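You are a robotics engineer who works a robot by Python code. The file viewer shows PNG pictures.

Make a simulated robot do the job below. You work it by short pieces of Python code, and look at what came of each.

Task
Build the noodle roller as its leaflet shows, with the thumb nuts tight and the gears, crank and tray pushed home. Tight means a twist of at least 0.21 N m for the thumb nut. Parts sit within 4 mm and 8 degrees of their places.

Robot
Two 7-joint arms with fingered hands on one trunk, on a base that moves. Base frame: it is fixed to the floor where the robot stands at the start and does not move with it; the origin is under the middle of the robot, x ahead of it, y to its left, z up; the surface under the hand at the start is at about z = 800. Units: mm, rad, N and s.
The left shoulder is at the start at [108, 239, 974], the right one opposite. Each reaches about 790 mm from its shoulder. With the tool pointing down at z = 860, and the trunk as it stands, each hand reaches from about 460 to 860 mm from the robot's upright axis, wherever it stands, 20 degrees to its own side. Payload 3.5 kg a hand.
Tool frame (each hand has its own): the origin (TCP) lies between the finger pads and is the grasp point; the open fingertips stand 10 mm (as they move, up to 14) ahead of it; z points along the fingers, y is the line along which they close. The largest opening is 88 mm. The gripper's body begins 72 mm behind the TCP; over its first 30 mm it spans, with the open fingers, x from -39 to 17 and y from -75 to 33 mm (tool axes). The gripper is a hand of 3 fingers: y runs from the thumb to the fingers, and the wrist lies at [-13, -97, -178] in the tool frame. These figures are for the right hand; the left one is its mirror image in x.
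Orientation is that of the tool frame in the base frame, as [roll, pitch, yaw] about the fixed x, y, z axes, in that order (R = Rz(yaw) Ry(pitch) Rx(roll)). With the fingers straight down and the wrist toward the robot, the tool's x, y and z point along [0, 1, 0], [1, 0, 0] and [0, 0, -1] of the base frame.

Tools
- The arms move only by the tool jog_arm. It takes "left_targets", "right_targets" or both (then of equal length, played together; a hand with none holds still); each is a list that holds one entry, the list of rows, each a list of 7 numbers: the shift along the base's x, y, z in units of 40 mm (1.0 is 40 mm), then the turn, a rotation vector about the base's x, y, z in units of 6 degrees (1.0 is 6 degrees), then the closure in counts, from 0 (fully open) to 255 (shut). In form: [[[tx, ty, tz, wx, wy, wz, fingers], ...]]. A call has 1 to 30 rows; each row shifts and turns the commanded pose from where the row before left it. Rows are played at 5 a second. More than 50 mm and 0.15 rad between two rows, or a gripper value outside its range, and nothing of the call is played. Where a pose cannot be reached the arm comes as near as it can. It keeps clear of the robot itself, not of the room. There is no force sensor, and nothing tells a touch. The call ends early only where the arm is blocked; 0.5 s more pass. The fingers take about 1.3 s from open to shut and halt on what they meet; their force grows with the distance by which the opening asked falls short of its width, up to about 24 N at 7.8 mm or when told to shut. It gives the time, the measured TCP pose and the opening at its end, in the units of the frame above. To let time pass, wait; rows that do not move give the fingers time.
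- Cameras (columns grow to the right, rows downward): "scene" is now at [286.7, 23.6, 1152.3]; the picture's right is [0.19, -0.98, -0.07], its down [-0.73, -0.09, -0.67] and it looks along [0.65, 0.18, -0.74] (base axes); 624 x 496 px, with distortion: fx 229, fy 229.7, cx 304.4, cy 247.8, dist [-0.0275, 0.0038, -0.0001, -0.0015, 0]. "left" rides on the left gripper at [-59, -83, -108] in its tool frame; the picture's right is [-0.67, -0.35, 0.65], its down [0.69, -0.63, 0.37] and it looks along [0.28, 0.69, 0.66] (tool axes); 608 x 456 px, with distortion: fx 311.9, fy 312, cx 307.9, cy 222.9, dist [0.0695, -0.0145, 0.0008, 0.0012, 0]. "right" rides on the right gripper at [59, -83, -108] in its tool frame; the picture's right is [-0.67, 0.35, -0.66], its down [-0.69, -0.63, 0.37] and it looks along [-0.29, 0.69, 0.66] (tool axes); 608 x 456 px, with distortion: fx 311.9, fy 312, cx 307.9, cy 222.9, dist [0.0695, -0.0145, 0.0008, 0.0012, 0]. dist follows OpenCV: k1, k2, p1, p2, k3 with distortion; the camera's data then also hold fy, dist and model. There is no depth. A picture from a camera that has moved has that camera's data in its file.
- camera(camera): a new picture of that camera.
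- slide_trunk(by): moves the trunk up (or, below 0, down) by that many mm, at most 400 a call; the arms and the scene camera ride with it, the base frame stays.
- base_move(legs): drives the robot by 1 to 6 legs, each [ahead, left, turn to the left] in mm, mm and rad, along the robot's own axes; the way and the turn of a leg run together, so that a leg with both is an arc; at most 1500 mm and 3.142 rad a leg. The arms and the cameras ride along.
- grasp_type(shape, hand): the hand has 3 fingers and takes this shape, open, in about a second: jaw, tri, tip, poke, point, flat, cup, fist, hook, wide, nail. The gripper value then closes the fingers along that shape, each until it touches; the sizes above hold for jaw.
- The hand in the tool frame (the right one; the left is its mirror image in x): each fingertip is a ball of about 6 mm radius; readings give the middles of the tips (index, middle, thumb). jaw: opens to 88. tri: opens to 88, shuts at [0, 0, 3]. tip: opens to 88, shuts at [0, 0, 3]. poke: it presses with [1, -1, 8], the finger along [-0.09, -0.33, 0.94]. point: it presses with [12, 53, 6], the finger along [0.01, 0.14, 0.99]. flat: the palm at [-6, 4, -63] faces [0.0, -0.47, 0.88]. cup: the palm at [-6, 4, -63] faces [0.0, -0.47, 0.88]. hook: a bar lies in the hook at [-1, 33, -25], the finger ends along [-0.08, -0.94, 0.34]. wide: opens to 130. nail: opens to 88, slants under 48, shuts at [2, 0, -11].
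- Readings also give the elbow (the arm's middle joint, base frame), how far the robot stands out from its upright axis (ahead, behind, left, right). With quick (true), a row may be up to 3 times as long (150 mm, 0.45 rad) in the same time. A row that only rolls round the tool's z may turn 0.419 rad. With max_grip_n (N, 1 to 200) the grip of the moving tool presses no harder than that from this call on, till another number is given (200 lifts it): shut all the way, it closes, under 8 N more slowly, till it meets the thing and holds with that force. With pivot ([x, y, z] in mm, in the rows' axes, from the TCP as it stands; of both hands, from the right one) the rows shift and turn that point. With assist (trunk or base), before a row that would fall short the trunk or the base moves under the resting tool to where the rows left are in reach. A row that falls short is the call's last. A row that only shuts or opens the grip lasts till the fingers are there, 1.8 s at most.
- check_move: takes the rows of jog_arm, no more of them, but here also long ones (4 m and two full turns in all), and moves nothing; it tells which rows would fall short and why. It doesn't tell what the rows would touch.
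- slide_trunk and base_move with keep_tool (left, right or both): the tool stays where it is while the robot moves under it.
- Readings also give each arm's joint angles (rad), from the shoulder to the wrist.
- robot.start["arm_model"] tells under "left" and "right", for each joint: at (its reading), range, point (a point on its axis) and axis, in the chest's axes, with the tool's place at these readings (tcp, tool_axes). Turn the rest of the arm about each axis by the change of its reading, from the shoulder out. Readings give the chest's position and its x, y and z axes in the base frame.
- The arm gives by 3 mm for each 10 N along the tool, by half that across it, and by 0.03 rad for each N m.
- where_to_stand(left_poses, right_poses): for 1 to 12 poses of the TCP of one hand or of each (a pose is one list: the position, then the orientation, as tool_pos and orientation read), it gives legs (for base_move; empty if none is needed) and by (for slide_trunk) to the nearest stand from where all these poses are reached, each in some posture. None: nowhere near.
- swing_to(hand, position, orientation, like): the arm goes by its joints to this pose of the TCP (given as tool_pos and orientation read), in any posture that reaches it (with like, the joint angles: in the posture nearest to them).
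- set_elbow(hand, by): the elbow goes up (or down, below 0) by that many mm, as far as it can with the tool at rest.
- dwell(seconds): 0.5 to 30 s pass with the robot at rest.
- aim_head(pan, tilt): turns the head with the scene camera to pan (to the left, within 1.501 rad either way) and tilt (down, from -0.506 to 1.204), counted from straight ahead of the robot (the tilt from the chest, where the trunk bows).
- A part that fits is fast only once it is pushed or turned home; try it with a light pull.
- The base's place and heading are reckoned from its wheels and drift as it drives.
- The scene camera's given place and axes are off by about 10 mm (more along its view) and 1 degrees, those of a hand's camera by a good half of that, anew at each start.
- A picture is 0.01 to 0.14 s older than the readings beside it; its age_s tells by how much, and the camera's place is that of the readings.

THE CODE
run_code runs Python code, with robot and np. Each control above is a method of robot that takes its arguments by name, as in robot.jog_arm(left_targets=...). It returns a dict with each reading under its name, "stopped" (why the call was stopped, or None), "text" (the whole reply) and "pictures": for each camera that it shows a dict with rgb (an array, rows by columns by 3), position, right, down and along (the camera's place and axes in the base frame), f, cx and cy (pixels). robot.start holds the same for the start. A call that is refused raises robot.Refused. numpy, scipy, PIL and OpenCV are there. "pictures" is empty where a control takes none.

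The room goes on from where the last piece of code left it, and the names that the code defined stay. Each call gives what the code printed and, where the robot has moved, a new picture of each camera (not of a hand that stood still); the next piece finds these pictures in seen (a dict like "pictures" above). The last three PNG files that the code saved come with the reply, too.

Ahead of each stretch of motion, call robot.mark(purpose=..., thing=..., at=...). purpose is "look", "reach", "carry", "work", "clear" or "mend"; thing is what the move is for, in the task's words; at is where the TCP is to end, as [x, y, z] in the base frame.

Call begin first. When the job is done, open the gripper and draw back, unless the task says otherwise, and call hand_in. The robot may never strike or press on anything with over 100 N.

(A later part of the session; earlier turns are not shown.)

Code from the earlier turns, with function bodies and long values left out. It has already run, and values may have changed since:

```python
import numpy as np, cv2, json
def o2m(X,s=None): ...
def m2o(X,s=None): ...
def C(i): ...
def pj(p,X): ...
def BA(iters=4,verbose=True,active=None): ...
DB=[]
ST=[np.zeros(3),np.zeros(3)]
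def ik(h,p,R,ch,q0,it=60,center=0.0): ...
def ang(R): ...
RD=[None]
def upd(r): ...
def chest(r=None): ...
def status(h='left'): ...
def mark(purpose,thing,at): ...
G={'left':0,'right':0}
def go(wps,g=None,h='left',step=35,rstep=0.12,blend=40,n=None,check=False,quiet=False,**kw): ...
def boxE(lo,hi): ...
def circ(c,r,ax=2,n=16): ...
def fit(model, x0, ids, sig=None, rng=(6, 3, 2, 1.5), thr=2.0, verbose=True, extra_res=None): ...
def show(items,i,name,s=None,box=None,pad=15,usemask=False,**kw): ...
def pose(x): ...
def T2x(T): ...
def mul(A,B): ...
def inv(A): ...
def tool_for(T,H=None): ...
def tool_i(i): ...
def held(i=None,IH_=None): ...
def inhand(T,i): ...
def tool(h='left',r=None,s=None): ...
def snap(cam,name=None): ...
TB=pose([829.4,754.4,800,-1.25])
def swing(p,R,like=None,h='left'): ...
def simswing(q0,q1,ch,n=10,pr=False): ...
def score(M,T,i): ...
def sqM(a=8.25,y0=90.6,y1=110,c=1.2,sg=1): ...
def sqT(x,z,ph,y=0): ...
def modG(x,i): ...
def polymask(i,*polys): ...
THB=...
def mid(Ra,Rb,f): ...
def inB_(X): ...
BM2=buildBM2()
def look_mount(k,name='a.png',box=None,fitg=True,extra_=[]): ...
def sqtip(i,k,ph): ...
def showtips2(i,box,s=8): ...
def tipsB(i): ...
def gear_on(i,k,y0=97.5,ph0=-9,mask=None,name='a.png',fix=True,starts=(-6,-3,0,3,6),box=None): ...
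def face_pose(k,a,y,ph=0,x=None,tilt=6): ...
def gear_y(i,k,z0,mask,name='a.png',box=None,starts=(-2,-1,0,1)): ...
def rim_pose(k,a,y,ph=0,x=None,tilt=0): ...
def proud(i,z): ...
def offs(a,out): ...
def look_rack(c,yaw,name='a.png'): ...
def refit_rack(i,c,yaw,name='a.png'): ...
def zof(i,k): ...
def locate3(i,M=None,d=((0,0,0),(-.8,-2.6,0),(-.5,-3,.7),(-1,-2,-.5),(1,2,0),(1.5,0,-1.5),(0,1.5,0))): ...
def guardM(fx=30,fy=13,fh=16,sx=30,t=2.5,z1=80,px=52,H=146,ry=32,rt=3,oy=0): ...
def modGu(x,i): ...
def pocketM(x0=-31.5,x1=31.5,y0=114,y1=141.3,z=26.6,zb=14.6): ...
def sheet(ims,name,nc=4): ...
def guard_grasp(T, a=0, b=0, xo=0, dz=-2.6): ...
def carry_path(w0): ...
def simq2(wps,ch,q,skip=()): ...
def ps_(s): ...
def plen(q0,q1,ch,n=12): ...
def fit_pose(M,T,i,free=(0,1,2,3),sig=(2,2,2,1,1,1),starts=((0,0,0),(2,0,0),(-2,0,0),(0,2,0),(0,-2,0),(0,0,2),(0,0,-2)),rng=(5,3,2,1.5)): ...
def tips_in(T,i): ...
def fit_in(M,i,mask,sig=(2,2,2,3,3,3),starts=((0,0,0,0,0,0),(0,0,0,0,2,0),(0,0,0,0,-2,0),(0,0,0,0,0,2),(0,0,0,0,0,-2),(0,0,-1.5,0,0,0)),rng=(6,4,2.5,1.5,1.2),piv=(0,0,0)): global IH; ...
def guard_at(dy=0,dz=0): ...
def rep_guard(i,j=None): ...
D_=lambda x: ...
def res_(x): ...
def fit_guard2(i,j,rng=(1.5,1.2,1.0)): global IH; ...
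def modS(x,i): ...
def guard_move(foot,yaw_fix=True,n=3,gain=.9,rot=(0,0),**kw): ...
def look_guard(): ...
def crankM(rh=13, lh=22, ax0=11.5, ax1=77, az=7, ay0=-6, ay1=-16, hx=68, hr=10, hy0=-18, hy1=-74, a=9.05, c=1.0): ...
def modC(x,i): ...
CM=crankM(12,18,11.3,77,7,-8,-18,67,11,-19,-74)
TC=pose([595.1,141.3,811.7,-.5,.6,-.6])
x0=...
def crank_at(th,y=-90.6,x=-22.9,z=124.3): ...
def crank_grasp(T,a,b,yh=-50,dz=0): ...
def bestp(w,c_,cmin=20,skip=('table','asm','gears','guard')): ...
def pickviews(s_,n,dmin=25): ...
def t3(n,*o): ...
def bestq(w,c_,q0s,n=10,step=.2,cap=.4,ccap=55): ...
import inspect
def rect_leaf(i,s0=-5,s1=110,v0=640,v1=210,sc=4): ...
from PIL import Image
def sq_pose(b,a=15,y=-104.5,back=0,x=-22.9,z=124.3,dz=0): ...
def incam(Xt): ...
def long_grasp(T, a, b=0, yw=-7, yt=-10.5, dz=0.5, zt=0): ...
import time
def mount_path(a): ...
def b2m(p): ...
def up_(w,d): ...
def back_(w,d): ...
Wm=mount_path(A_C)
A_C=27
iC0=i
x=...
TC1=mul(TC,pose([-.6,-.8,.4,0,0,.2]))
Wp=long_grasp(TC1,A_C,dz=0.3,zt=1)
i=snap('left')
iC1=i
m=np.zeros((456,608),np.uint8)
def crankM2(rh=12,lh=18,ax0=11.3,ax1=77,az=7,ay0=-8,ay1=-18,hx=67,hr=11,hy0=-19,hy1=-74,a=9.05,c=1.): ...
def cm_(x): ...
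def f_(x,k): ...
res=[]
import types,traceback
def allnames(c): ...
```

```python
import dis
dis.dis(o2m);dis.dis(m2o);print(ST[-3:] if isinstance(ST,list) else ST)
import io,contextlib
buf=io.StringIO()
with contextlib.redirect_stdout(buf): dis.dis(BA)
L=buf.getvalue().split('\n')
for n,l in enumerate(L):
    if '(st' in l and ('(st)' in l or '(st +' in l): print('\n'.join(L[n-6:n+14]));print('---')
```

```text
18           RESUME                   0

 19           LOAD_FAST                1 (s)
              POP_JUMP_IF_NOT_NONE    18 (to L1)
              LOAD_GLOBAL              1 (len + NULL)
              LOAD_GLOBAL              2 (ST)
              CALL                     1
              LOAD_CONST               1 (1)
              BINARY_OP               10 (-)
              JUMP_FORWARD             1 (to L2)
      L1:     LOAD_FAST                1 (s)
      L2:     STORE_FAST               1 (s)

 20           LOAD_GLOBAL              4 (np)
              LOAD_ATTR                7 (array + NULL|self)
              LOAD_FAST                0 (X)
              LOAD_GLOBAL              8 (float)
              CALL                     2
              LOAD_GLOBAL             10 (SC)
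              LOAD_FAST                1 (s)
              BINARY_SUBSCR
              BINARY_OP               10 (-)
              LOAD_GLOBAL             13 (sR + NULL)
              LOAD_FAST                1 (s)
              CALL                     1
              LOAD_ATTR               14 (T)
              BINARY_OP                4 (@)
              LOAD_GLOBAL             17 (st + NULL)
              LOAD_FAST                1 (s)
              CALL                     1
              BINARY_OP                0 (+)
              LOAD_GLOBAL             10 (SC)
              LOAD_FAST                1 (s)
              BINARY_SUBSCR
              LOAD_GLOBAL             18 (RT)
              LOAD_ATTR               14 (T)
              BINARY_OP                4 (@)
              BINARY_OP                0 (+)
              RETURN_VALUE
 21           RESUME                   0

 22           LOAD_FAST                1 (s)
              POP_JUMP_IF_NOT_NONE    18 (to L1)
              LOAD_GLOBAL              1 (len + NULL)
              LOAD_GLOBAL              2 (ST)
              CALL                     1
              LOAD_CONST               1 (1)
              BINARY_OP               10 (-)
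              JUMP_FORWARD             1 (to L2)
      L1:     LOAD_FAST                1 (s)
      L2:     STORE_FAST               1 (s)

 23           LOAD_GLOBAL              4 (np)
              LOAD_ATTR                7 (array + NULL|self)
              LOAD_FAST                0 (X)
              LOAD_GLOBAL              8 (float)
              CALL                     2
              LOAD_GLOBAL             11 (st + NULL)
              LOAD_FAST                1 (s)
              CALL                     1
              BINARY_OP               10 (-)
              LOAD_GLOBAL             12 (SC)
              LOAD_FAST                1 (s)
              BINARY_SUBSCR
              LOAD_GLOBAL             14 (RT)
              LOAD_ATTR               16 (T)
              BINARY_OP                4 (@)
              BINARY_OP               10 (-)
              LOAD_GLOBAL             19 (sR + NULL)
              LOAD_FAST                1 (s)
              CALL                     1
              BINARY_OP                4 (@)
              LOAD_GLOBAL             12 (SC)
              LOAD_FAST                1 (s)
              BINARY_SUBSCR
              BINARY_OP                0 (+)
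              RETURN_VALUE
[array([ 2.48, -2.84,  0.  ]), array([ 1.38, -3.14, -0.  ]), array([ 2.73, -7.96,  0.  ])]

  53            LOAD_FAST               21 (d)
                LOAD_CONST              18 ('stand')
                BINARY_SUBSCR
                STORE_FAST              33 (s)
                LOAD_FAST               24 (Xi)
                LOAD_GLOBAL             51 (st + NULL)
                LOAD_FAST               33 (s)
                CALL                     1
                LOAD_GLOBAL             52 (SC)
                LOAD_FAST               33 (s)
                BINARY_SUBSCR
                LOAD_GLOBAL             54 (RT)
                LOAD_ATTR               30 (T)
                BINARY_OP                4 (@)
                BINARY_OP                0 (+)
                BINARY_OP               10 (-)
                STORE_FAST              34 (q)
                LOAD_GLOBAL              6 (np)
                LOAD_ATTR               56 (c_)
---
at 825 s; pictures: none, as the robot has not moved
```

```python
def st(s): return np.array([ST[s][0],ST[s][1],0.])
status()
FUN={k:v for k,v in globals().items() if isinstance(v,types.FunctionType)}   # safety copy of helpers
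res=[]
for s_ in([-3,-3,3],[-2,-1,1],[-4,-4,4]):
    x0=np.zeros(18);x0[:3]=s_;x0[11]=1.5
    x=fit(f_,x0,[iC0,iC1],rng=(6,4,3,2,1.5),verbose=False,extra_res=lambda x:np.r_[x[:3]/[5,5,5],x[3:6]/[.5,.5,2],x[6:15]/.7,x[15:18]/.7]);print(x.round(2),[round(score(*f_(x,k),k),2) for k in(iC0,iC1)]);res.append((sum(score(*f_(x,k),k) for k in(iC0,iC1)),x))
x=max(res,key=lambda a:a[0])[1]
show([f_(x,iC0)],iC0,'a.png',s=4,pad=25);show([f_(x,iC1)],iC1,'b.png',s=4,pad=25)
```

```text
left tcp [626.21 122.34 812.05] ang [-8.07 26.59  0.53] w 102.1 q [1.642, 0.487, -2.281, 1.723, 1.646, -1.567, 2.719] elb [ 612.  194. 1222.] rob [171.27 252.06 -44.63] tr [-289.0, 166.0] t 824.5  
[-1.11 -0.84  0.72  0.04 -0.94 -0.04 -0.09 -0.31 -0.17  0.41  0.51  1.08 -0.49  0.03 -0.14 -2.2   0.31 -0.86] [5.7, 5.1]
[-1.11 -0.85  0.73  0.03 -0.93 -0.05 -0.1  -0.3  -0.17  0.43  0.52  1.09 -0.49  0.03 -0.12 -2.21  0.3  -0.85] [5.7, 5.11]
[-1.1  -0.83  0.7   0.02 -0.96 -0.07 -0.1  -0.31 -0.19  0.41  0.51  1.1  -0.49  0.03 -0.16 -2.19  0.31 -0.86] [5.69, 5.07]
at 825 s; pictures: a.png, b.png
```

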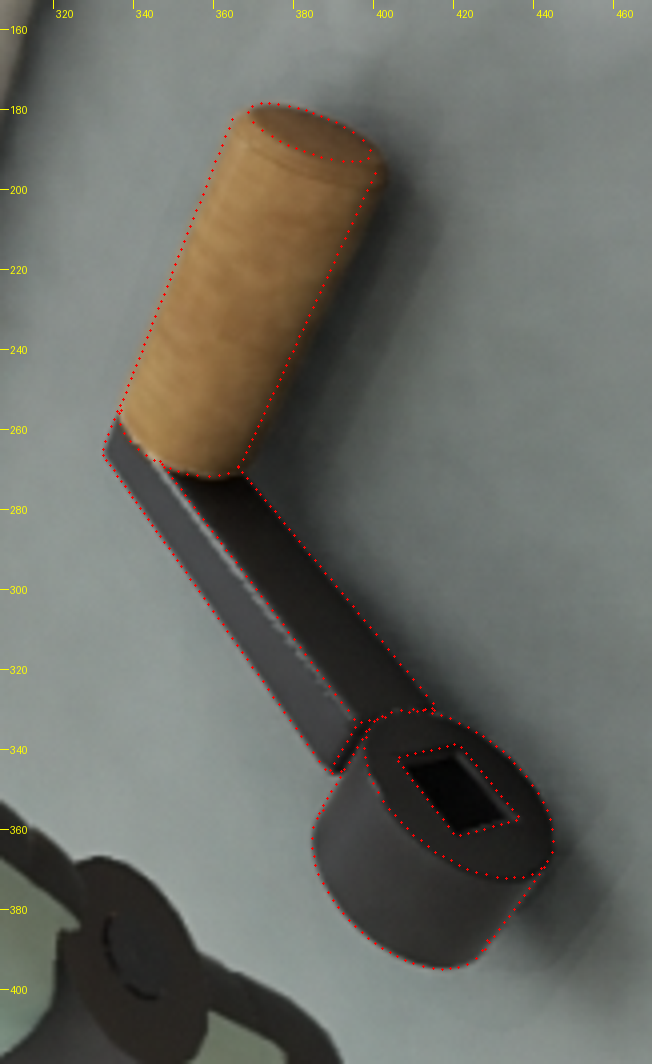

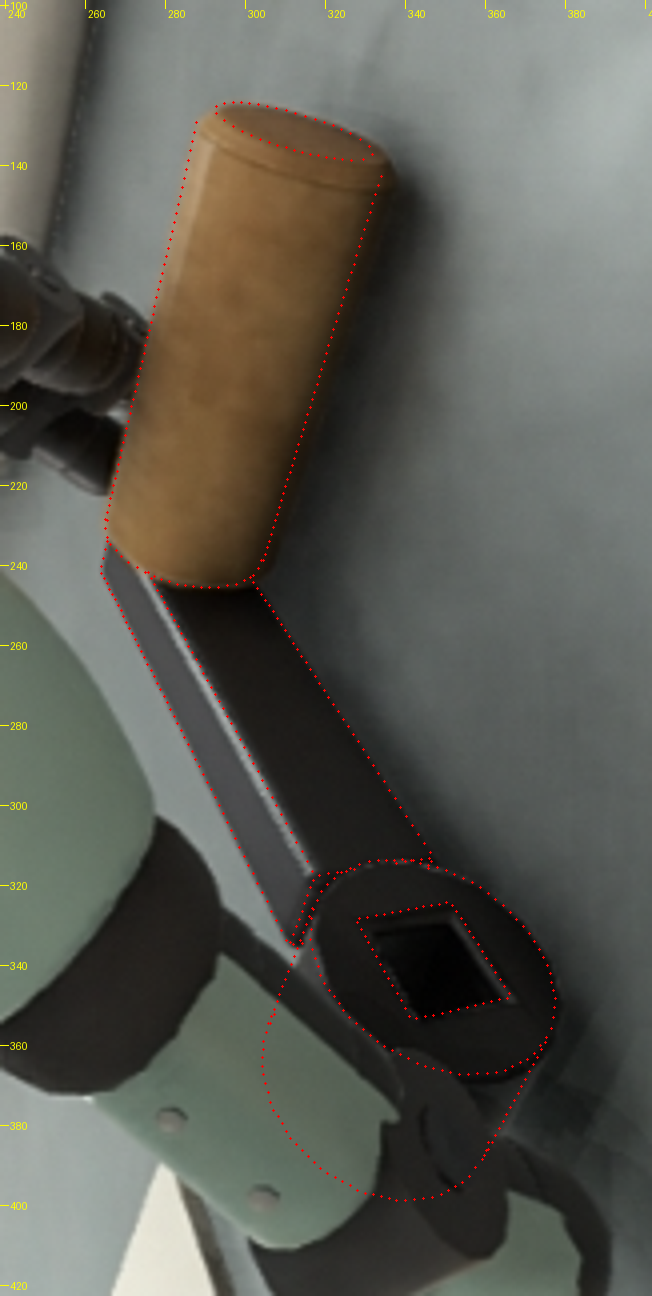

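```python
CM2,TC2=f_(x,iC1);xcm=x[6:15].copy();tips_in(TC2,iC1);print(T2x(TC2).round(2))
t_,R_=tool();print([(t_+R_@np.array(tp)).round(1).tolist() for tp in RD[0]['left_fingertips']])
```

```text
tips in part [[91.0, -29.8, -1.7], [92.2, -17.1, 3.7], [-22.7, -10.5, 2.7]] tcp [ 35.2 -17.4  -0.3]
[591.17 139.99 812.03  -0.46  -0.33  -0.44]
[[682.0, 109.5, 811.1], [683.2, 122.2, 816.4], [568.4, 129.7, 814.7]]
at 825 s; pictures: none, as the robot has not moved
```

```python
r=upd(robot.jog_arm(left_targets=[[[0,0,0,0,0,0,255],[0,0,0,0,0,0,255]]],max_grip_n=18));G['left']=255;status();print(r['left_fingertips'])
i=snap('left');iC2=i;IH=inhand(TC2,i)
THW=[(0,140),(240,150),(285,178),(276,200),(270,228),(245,235),(284,300),(297,318),(335,345),(352,348),(367,372),(388,385),(392,430),(300,420),(140,305),(0,456)]
show([(CM2,held(i))],i,'a.png',s=4,pad=40)
```

```text
left tcp [625.78 123.3  812.1 ] ang [-8.06 26.41  0.49] w 89.8 q [1.644, 0.487, -2.281, 1.724, 1.644, -1.569, 2.721] elb [ 612.  194. 1222.] rob [171.27 252.06 -44.63] tr [-289.0, 166.0] t 825.8  
[[-4.6, 50.6, 2.7], [8.5, 45.0, 2.7], [0.0, -53.7, -0.8]]
at 826 s; pictures: scene, left, a.png
```

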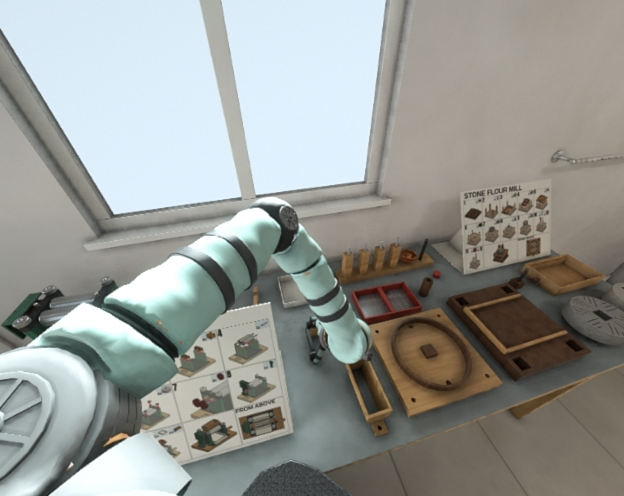

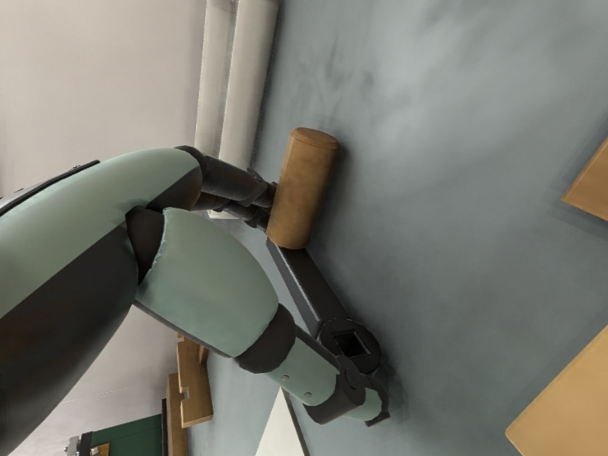

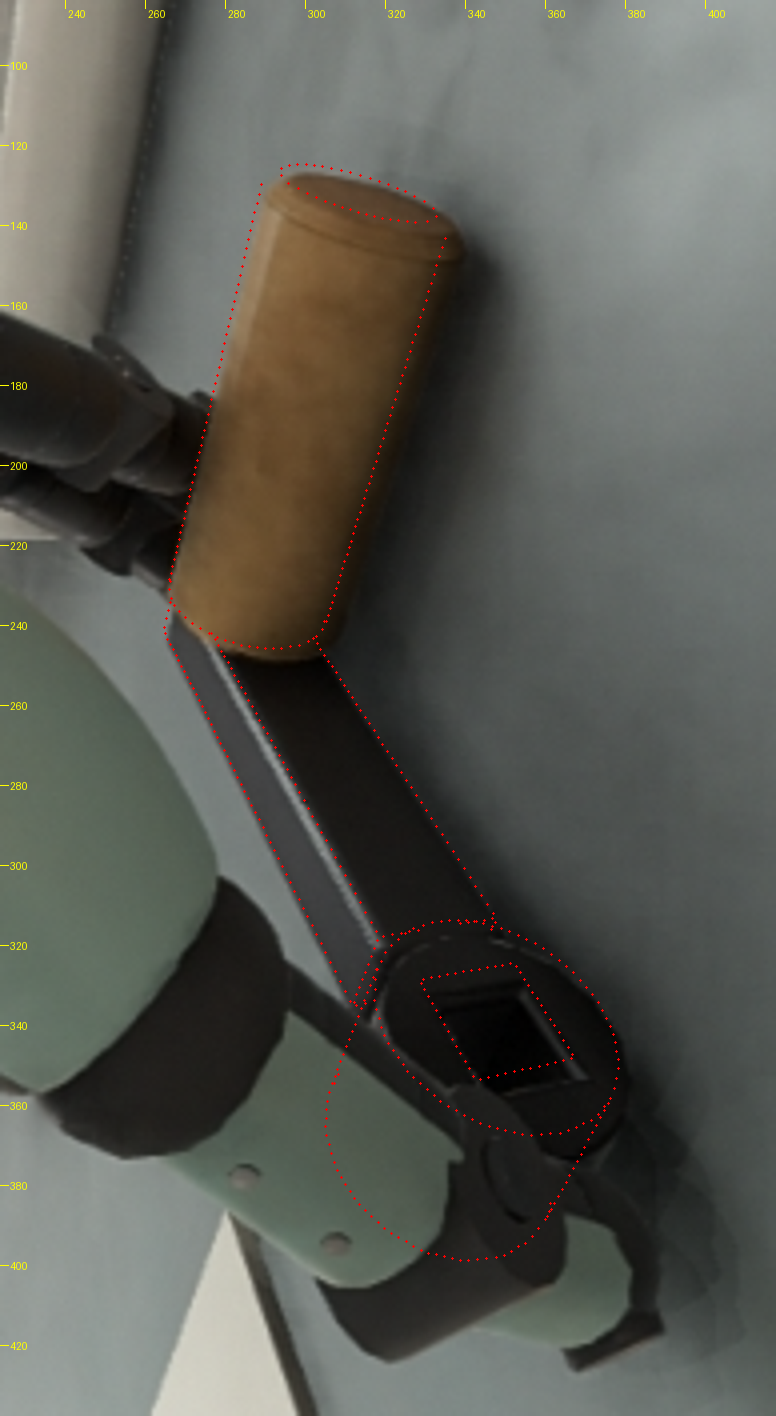

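```python
mark('carry','crank',Wm[0][0])
THW=[(0,140),(240,150),(282,180),(275,205),(268,232),(245,235),(282,300),(298,320),(335,352),(350,355),(367,374),(388,387),(392,430),(300,425),(140,305),(0,456)]
fit_in(CM2,iC2,[THW],piv=(30,-15,0),starts=((0,0,0,0,0,0),(-2,0,0,0,0,0),(-2,0,-1,0,0,0)));IH_c0=IH
go([up_(tool(),[0,0,22])],step=11)
i=snap('left');iC3=i;fit_in(CM2,i,[THW],piv=(30,-15,0));print(RD[0]['left_fingertips']);show([(CM2,held(i))],i,'a.png',s=4,pad=40);tips_in(held(i),i);print(T2x(held(i)).round(1))
```

```text
score [4.84, 4.84, 4.84] dx [-1.41  0.49 -0.02 -0.01 -0.21  0.04]
left tcp [625.64 123.12 833.9 ] ang [-8.12 26.41  0.61] w 80.5 q [1.7, 0.52, -2.276, 1.785, 1.674, -1.581, 2.723] elb [ 615.  196. 1243.] rob [171.27 252.06 -44.63] tr [-289.0, 166.0] t 826.6  
score [5.12, 5.98, 5.12, 5.98, 5.15, 5.98] dx [-0.04  0.16 -1.09 -0.83 -0.75  3.32]
[[-4.9, 48.7, 2.4], [8.6, 43.1, 3.6], [-0.3, -52.1, 1.4]]
tips in part [[84.6, -27.1, -3.9], [80.6, -13.7, 0.5], [-15.0, -11.7, 1.2]] tcp [ 36.7 -18.    1.4]
[589.7 142.8 832.3  -1.3  -1.1   2.9]
at 827 s; pictures: scene, left, a.png
```

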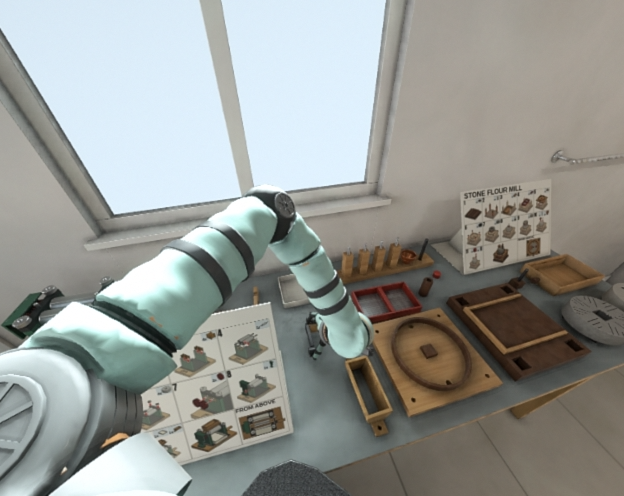

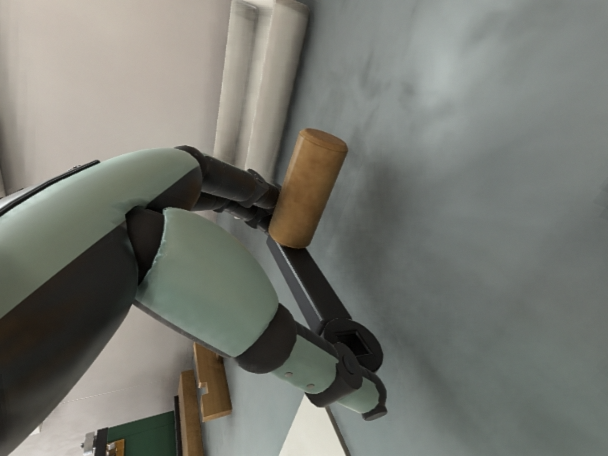

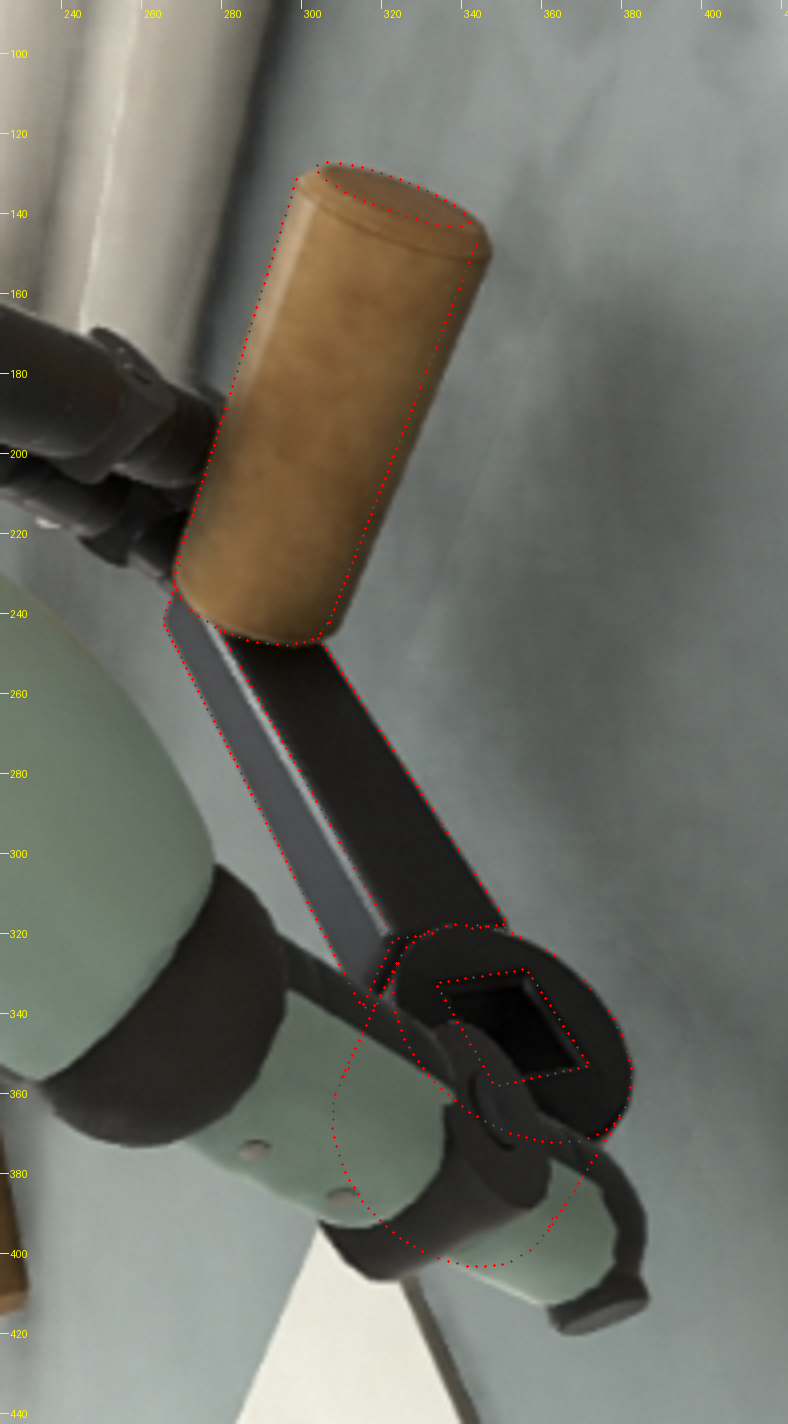

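```python
time.sleep(1.0)
i=snap('left');iC4=i;print(RD[0]['time_s'],RD[0]['left_width'],RD[0]['left_fingertips'])
THW=[(0,140),(240,150),(282,180),(275,205),(268,232),(245,235),(282,300),(298,318),(335,338),(348,342),(367,366),(388,380),(392,430),(300,425),(140,305),(0,456)]
for k in(iC3,iC4): polymask(k,THW)
T3=held(iC3)
def f_(x,k): return cm_(x[:9]),{iC0:lambda:mul(TC1,pose(x[9:15])),iC1:lambda:mul(TC2,pose(np.r_[x[15:18],x[12:15]]-np.r_[0,0,0,0,-.9,0])),iC3:lambda:mul(T3,pose(x[18:24])),iC4:lambda:mul(T3,pose(x[24:30]))}[k]()
for hr_,hx_ in((1,0),(1,-1),(.5,.5)):
    x0=np.zeros(30);x0[:9]=xcm;x0[8]=hr_;x0[5]=hx_;x0[9:15]=[-1.1,-.84,.7,0,-.9,0]
    x=fit(f_,x0,[iC0,iC1,iC3,iC4],rng=(2,1.5,1.2),verbose=False,extra_res=lambda x:np.r_[x[:9]/1.5,x[9:]/3]);print(x[:9].round(2),x[9:].round(2),[round(score(*f_(x,k),k),2) for k in(iC0,iC1,iC3,iC4)])
show([f_(x,iC4)],iC4,'a.png',s=4,pad=25)
```

```text
826.6 80.5 [[-4.9, 48.7, 2.4], [8.6, 43.1, 3.6], [-0.3, -52.1, 1.4]]
[-0.01 -0.22  0.2   0.4   0.66  0.7  -0.72  0.16  0.92] [-0.74 -0.25  0.24  0.15 -0.82  0.81 -0.08  0.16 -0.03  0.28  0.4  -0.2   0.11  0.15  0.77  0.29  0.43 -0.23  0.09  0.12  0.77] [5.58, 4.97, 6.89, 6.81]
[-0.02 -0.22  0.19  0.41  0.66  0.68 -0.72  0.16  0.91] [-0.78 -0.31  0.29  0.19 -0.78  0.78 -0.14  0.1   0.01  0.25  0.37 -0.18  0.14  0.16  0.76  0.27  0.4  -0.21  0.1   0.13  0.75] [5.58, 4.97, 6.89, 6.81]
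[-0.02 -0.2   0.18  0.38  0.64  0.69 -0.73  0.16  0.92] [-0.75 -0.27  0.27  0.18 -0.79  0.79 -0.11  0.14 -0.01  0.27  0.4  -0.19  0.12  0.15  0.78  0.26  0.4  -0.19  0.12  0.14  0.78] [5.59, 4.97, 6.89, 6.81]
at 827 s; pictures: a.png
```

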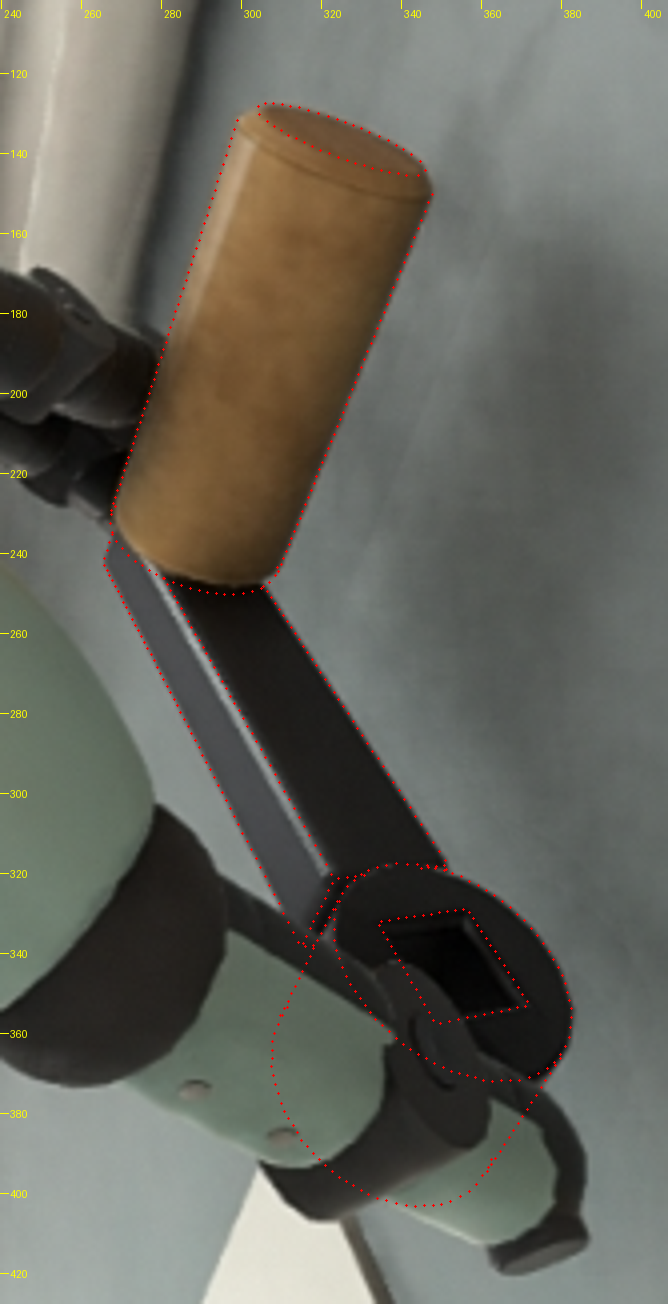

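```python
xcm=x[:9].copy()
def cm_(x):
    M=crankM2(12+x[0],18+x[1],11.3,77+x[2],7+x[7],-8+x[3],-18+x[4],67+x[5],11+x[8],-19+x[4]-.5,-74+x[6]);return M
CM2=cm_(xcm);IH=inhand(mul(T3,pose(x[24:30])),iC4);IH_c=IH;tips_in(held(iC4),iC4)
def predict(w,items,name,base=iC4,s=1.5):
    # draw model edges as the camera would see them with the tool at w, over picture 'base'
    D=mul(tool_i(base),inv(w));im=cv2.resize(DB[base]['rgb'],None,fx=s,fy=s).copy();mk=cv2.resize(DB[base]['mask'],None,fx=s,fy=s)
    for M,T in items:
        T_=mul(D,T)
        for e in M['E']:
            P=np.linspace(e[0],e[-1],12);U=pj(C(base),T_[0]+P@T_[1].T)
            for u in U:
                if 0<=u[0]<607 and 0<=u[1]<455: cv2.circle(im,(int(u[0]*s),int(u[1]*s)),1,(255,0,0) if mk[int(u[1]*s),int(u[0]*s)]==0 else (90,60,60),-1)
    return im
SQF=(sqM(8.3,90.6,112.4,sg=-1),sqT(-22.9,124.3,-11));SQB=(sqM(8.3,90.6,112.4,sg=-1),sqT(21.8,124.3,-11))
print(BM2.keys(),len(BM2['E']))
ims=[]
for d in([0,-15,25],[0,-10,10],[0,0,0],[0,18,0]):
    w=up_(tool_for(crank_at(-11,-135)),d);ims.append(predict(w,[(BM2,TB),SQF,SQB],None))
Image.fromarray(np.vstack([np.hstack(ims[:2]),np.hstack(ims[2:])])).save('a.png')
```

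```text
tips in part [[84.3, -27.7, -3.2], [80.3, -14.2, 1.0], [-15.3, -12.1, 1.5]] tcp [ 36.4 -18.5   1.9]
dict_keys(['E', 'cyl', 'box', 'occ']) 452
at 827 s; pictures: a.png
```

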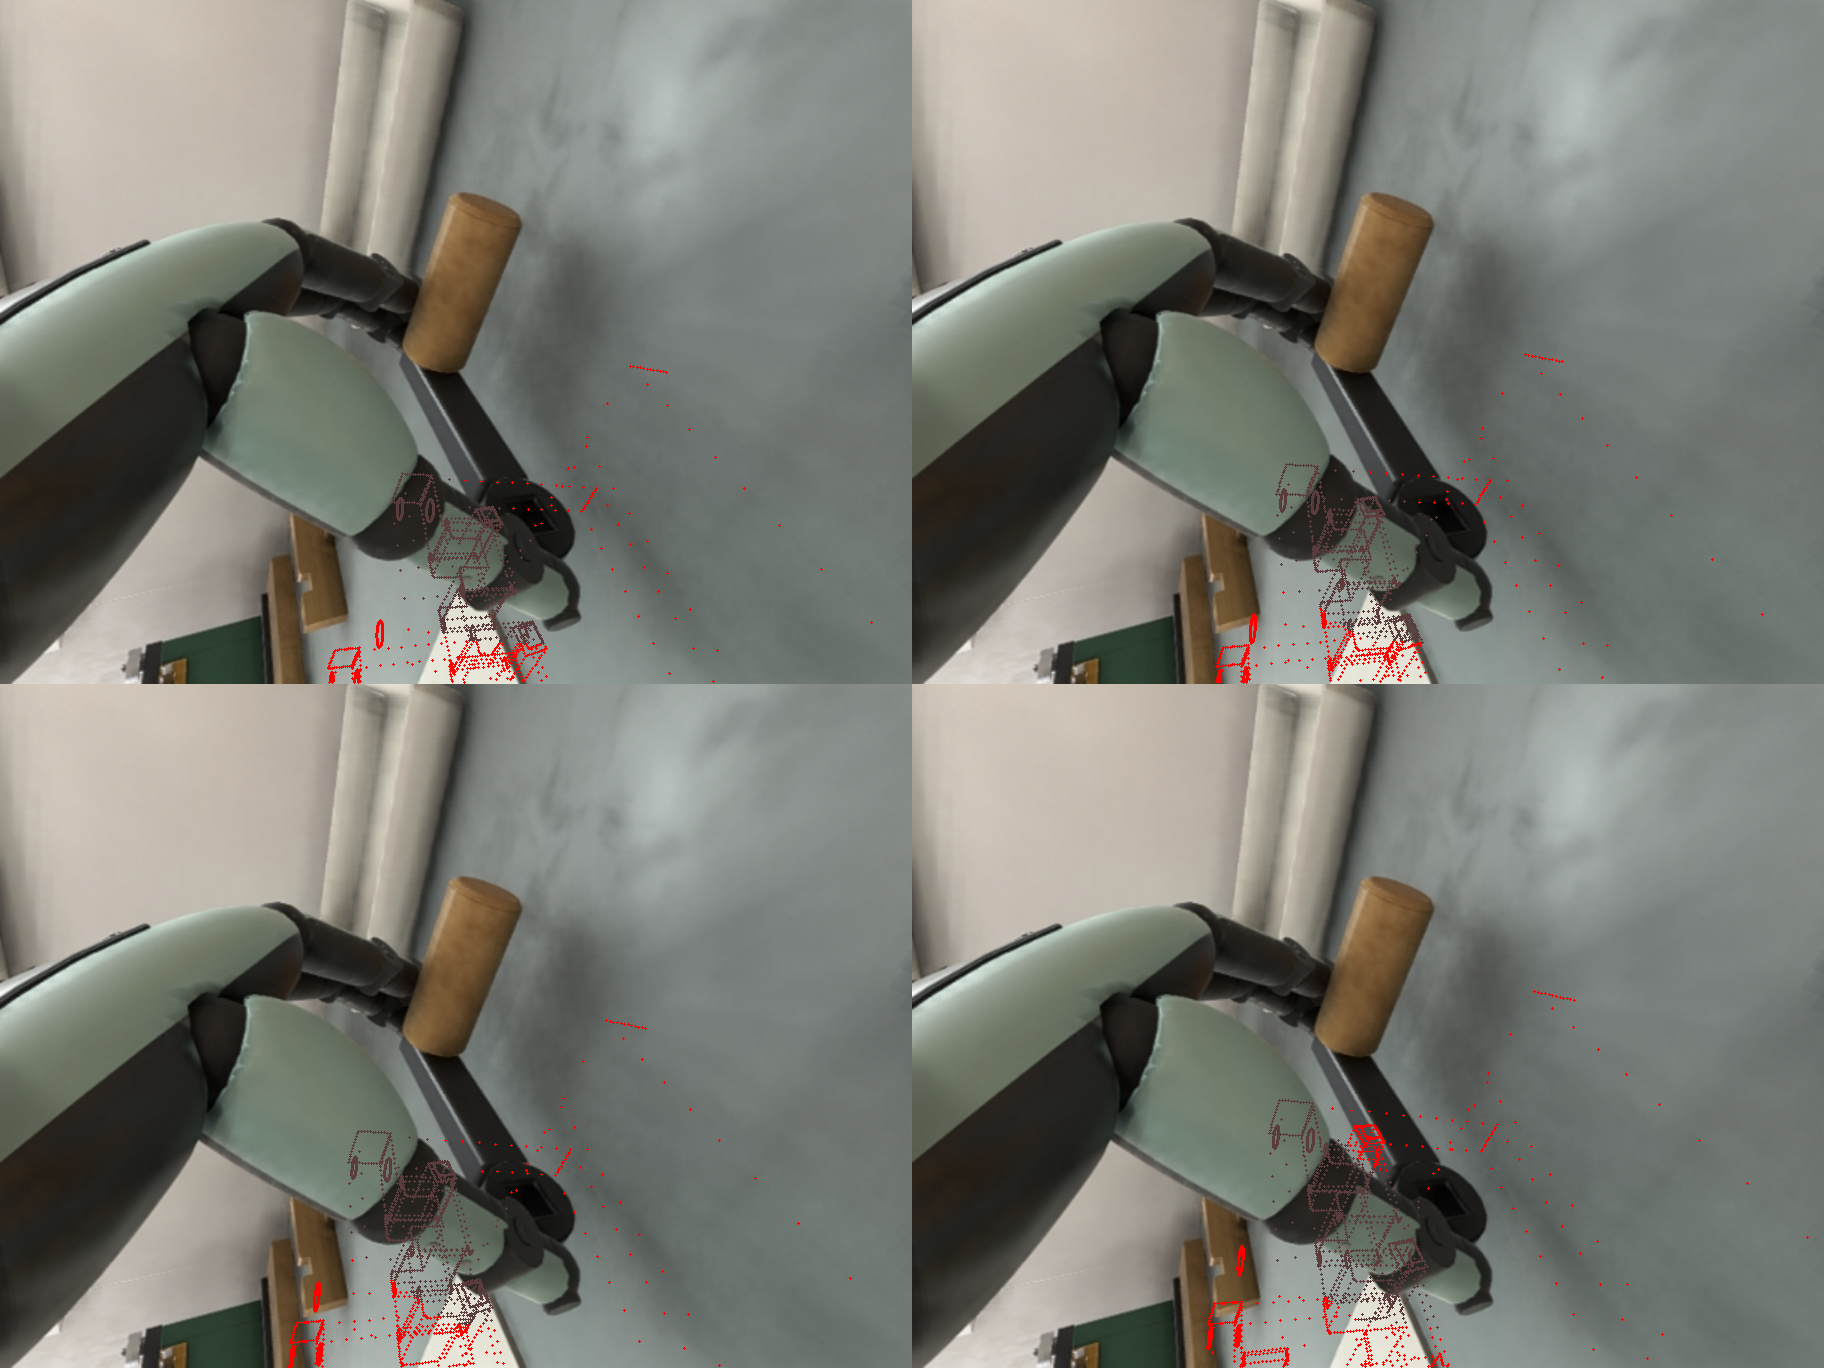

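```python
ch=chest();q0=np.array(RD[0]['left_joint angles'])
Wpre=up_(tool_for(crank_at(-11,-135)),[0,-14,14]);print(Wpre[0].round(),ang(Wpre[1]).round(1))
def mpath(): return [tool_for(crank_at(-11,y)) for y in(-135,-104)]+[tool_for(crank_at(t,-104)) for t in(0,12,24,30)]+[tool_for(crank_at(30,-88.5))]+[tool_for(crank_at(t,-88.5)) for t in(45,)]
for lift in([60,0,180],[90,0,200],[110,20,170]):
    wl=up_(tool(),lift);sl=simq2([up_(tool(),[0,0,40]),wl],ch,q0);print('lift',ps_(sl))
    for like in([0.81,2.08,-1.72,1.96,.44,-.94,2.0],[1.0,2.09,-1.88,1.96,.44,-.95,1.97]):
        qm_,e=ik('left',*Wpre,ch,np.array(like));print('  ',qm_.round(2),e,{k:v for k,v in simswing(sl['q'],qm_,ch,n=20).items() if v<120})
print(ps_(simq2(mpath(),ch,qm_)))
wl=up_(tool(),[90,0,200]);sl=simq2([up_(tool(),[0,0,40]),wl],ch,q0);simswing(sl['q'],qm_,ch,n=10,pr=True)
```

```text
[839. 587. 947.] [ -3.7  23.6 -10.7]
lift err 0.1 mar 0.28 j7 tv 0.4 {'leaf': 59, 'table': 29} q [2.07, 0.88, -2.23, 1.93, 1.89, -1.67, 2.37] elb [623.0, 280.0, 1371.0]
   [ 0.8   2.09 -1.75  1.9   0.34 -0.73  2.05] 0.026221787367858355 {'leaf': 51, 'wall': 64, 'sill': 54, 'table': 71, 'rib': 102, 'asm': 61}
   [ 0.99  2.1  -1.91  1.9   0.35 -0.73  1.99] 0.01806491532158063 {'leaf': 58, 'wall': 59, 'sill': 54, 'table': 83, 'rib': 103, 'asm': 61}
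lift err 0.1 mar 0.28 j7 tv 0.5 {'leaf': 59, 'table': 29} q [2.08, 0.94, -2.22, 1.86, 1.89, -1.67, 2.24] elb [627.0, 297.0, 1374.0]
   [ 0.8   2.09 -1.75  1.9   0.34 -0.73  2.05] 0.026221787367858355 {'leaf': 65, 'wall': 59, 'sill': 54, 'table': 77, 'rib': 103, 'asm': 61}
   [ 0.99  2.1  -1.91  1.9   0.35 -0.73  1.99] 0.01806491532158063 {'leaf': 64, 'wall': 54, 'sill': 54, 'table': 89, 'rib': 104, 'asm': 61}
lift err 0.0 mar 0.28 j7 tv 0.6 {'leaf': 59, 'table': 29} q [2.01, 0.98, -2.25, 1.86, 1.77, -1.61, 2.23] elb [639.0, 308.0, 1356.0]
   [ 0.8   2.09 -1.75  1.9   0.34 -0.73  2.05] 0.026221787367858355 {'leaf': 65, 'wall': 61, 'sill': 54, 'table': 71, 'rib': 102, 'asm': 61}
   [ 0.99  2.1  -1.91  1.9   0.35 -0.73  1.99] 0.01806491532158063 {'leaf': 64, 'wall': 56, 'sill': 54, 'table': 84, 'rib': 103, 'asm': 61}
err 0.1 mar 0.33 j5 tv 2.8 {'leaf': 58, 'wall': 48, 'sill': 27, 'table': 48, 'asm': 1} q [0.77, 1.6, -1.65, 0.78, 2.53, -1.29, -0.01] elb [630.0, 547.0, 1220.0]
   [ 716.  124. 1033.] [-8. 26.  1.] [ 627.  297. 1374.] {'leaf': 103, 'wall': 185, 'sill': 152, 'table': 219, 'guard': 941, 'rib': 186, 'asm': 478, 'gears': 603}
   [ 741.  144. 1004.] [-7. 22.  2.] [ 647.  330. 1350.] {'leaf': 109, 'wall': 159, 'sill': 126, 'table': 188, 'guard': 941, 'rib': 180, 'asm': 453, 'gears': 602}
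   [766. 171. 976.] [-6. 18.  2.] [ 659.  366. 1327.] {'leaf': 93, 'wall': 134, 'sill': 105, 'table': 161, 'guard': 941, 'rib': 168, 'asm': 420, 'gears': 596}
   [789. 205. 952.] [-4. 14.  2.] [ 665.  403. 1308.] {'leaf': 79, 'wall': 111, 'sill': 93, 'table': 137, 'guard': 941, 'rib': 138, 'asm': 381, 'gears': 580}
   [810. 247. 932.] [-3. 12.  1.] [ 663.  442. 1293.] {'leaf': 83, 'wall': 90, 'sill': 89, 'table': 118, 'guard': 941, 'rib': 134, 'asm': 348, 'gears': 556}
   [827. 296. 917.] [-2. 11. -1.] [ 654.  479. 1284.] {'leaf': 89, 'wall': 74, 'sill': 86, 'table': 104, 'guard': 941, 'rib': 138, 'asm': 320, 'gears': 526}
   [840. 350. 908.] [-1. 11. -3.] [ 640.  515. 1280.] {'leaf': 88, 'wall': 62, 'sill': 81, 'table': 93, 'guard': 941, 'rib': 146, 'asm': 283, 'gears': 501}
   [848. 408. 907.] [-0. 12. -5.] [ 622.  547. 1283.] {'leaf': 82, 'wall': 55, 'sill': 78, 'table': 89, 'guard': 941, 'rib': 147, 'asm': 232, 'gears': 451}
   [851. 468. 912.] [-1. 15. -8.] [ 599.  574. 1291.] {'leaf': 75, 'wall': 54, 'sill': 74, 'table': 93, 'guard': 941, 'rib': 124, 'asm': 176, 'gears': 393}
   [847. 529. 926.] [ -2.  19. -10.] [ 574.  596. 1306.] {'leaf': 70, 'wall': 58, 'sill': 65, 'table': 105, 'guard': 941, 'rib': 112, 'asm': 122, 'gears': 336}
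   [839. 587. 947.] [ -4.  24. -11.] [ 548.  610. 1325.] {'leaf': 64, 'wall': 68, 'sill': 54, 'table': 126, 'guard': 941, 'rib': 109, 'asm': 61, 'gears': 283}
at 827 s; pictures: none, as the robot has not moved
```

```python
go([up_(tool(),[0,0,40]),wl])
qa=np.array(RD[0]['left_joint angles']);print({k:v for k,v in simswing(qa,qm_,ch,n=20).items() if v<120})
r=swing(*Wpre,like=qm_);print(r['left_width'],r['left_fingertips'])
i=snap('left');iC5=i
```

```text
left tcp [ 715.81  121.55 1033.6 ] ang [-8.17 26.36  0.78] w 80.4 q [2.089, 0.935, -2.217, 1.873, 1.902, -1.682, 2.257] elb [ 630.  298. 1374.] rob [171.27 252.06 -44.63] tr [-289.0, 166.0] t 828.6  
{'leaf': 64, 'wall': 54, 'sill': 54, 'table': 90, 'rib': 104, 'asm': 61}
left tcp [839.28 586.04 947.3 ] ang [ -3.59  23.72 -10.52] w 80.4 q [0.962, 2.115, -1.881, 1.922, 0.361, -0.75, 2.0] elb [ 549.  608. 1330.] rob [171.29 252.15 -44.63] tr [-289.0, 166.0] t 831.7  
80.4 [[-5.8, 48.6, 1.7], [9.2, 44.0, 4.2], [0.2, -51.8, 1.5]]
at 832 s; pictures: scene, left
```

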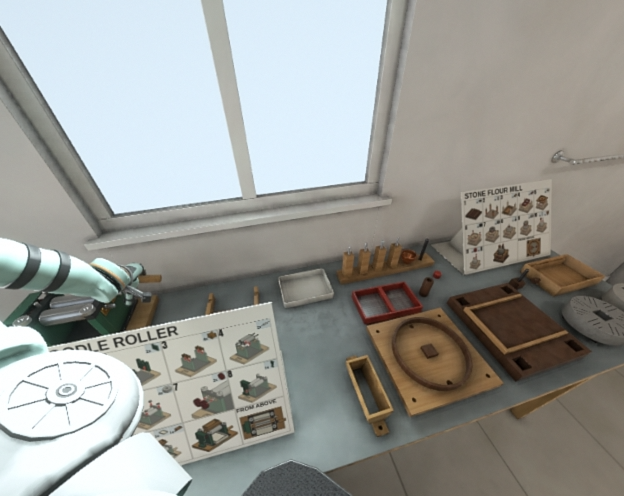

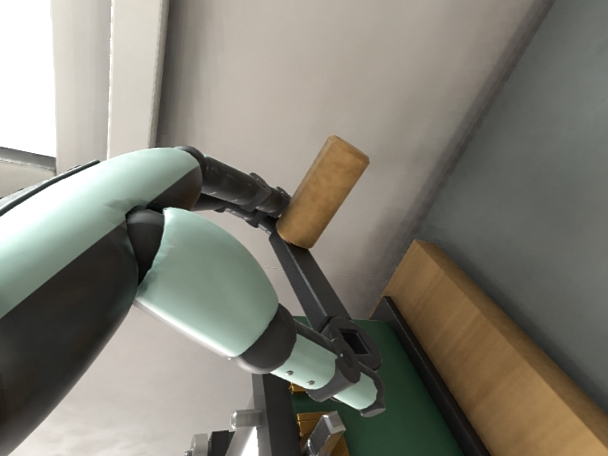

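```python
IH=IH_c
fit_in(CM2,i,[THW],piv=(30,-15,0),sig=(3,3,3,15,5,5),starts=[(0,0,0,a,0,0) for a in(8,12,16,20,24)],rng=(8,5,3,2,1.5,1.2))
tips_in(held(i),i);print(T2x(mul(inv(TB),held(i))).round(1))
show([(CM2,held(i))],i,'a.png',s=4,pad=40)
time.sleep(1.5);i2=snap('left');print(RD[0]['time_s'],np.abs(DB[i2]['rgb'].astype(int)-DB[i]['rgb'])[130:260,280:380].mean())
```

```text
score [4.28, 2.43, 2.12, 1.95, 1.97] dx [ 2.28  2.47 -3.38 -0.49  0.98  5.46]
tips in part [[81.9, -30.6, 2.9], [78.9, -15.2, 5.0], [-17.3, -14.1, 4.1]] tcp [ 34.1 -20.4   5.9]
[ -19.6 -146.2  138.2   -0.2  -10.     5.6]
831.7 9.084666666666667
at 832 s; pictures: a.png
```

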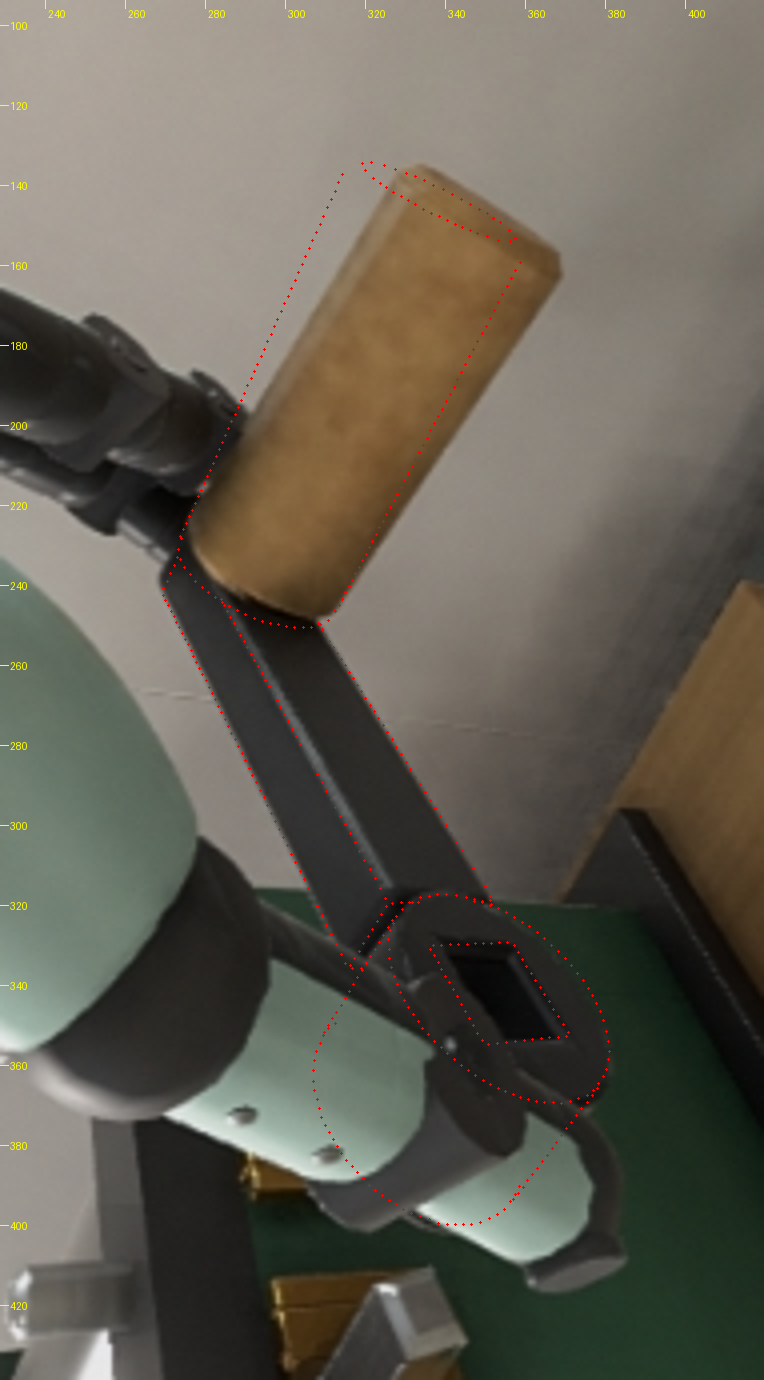

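```python
from scipy.optimize import least_squares
IH=IH_c;T0=held(i);Pv=(np.array([30,-15,0.]),np.eye(3))
def Dp(x): return mul(mul(Pv,pose(x)),inv(Pv))
Pm=np.array([[67.7,-74.7,0],[0,-17.8,0],[77.2,-7.6,7.1],[11.3,-7.6,7.1],[67.7,-19,0]]);Um=np.array([[349.5,147],[354.5,342],[269,238],[318,333],[295.5,234]])
def r_(x): T=mul(T0,Dp(x));return np.r_[(pj(C(i),T[0]+Pm@T[1].T)-Um).ravel(),x[:3]/2,x[3:]/10]
s_=least_squares(r_,np.zeros(6));print(s_.x.round(1),s_.fun.round(1))
fit_in(CM2,i,[THW],piv=(30,-15,0),sig=(3,3,3,15,10,10),starts=[s_.x,s_.x+[0,0,0,3,0,-3],s_.x+[0,0,0,-3,0,3],s_.x+[1,1,-1,0,0,0]],rng=(4,3,2,1.5,1.2))
tips_in(held(i),i);print(T2x(mul(inv(TB),held(i))).round(1))
show([(CM2,held(i))],i,'a.png',s=4,pad=40)
Image.fromarray(np.hstack([cv2.resize(DB[k]['rgb'][110:430,230:410],None,fx=3,fy=3) for k in(iC4,i,i2)])).save('b.png')
```

```text
[ 2.2  1.7 -3.8 -1.8  0.4 11.1] [ 0.6 -1.1  0.9 -0.9  0.4  0.  -1.4  1.1 -0.6  1.   1.1  0.9 -1.9 -0.2  0.   1.1]
score [6.18, 6.18, 6.17, 6.18] dx [ 1.15  0.48 -2.   -0.63  0.86 13.04]
tips in part [[83.1, -28.4, 3.0], [80.1, -12.8, 3.0], [-16.2, -12.0, 2.3]] tcp [ 35.3 -17.9   4.7]
[ -21.3 -148.5  141.2   -0.4  -10.1   13.2]
at 832 s; pictures: a.png, b.png
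```

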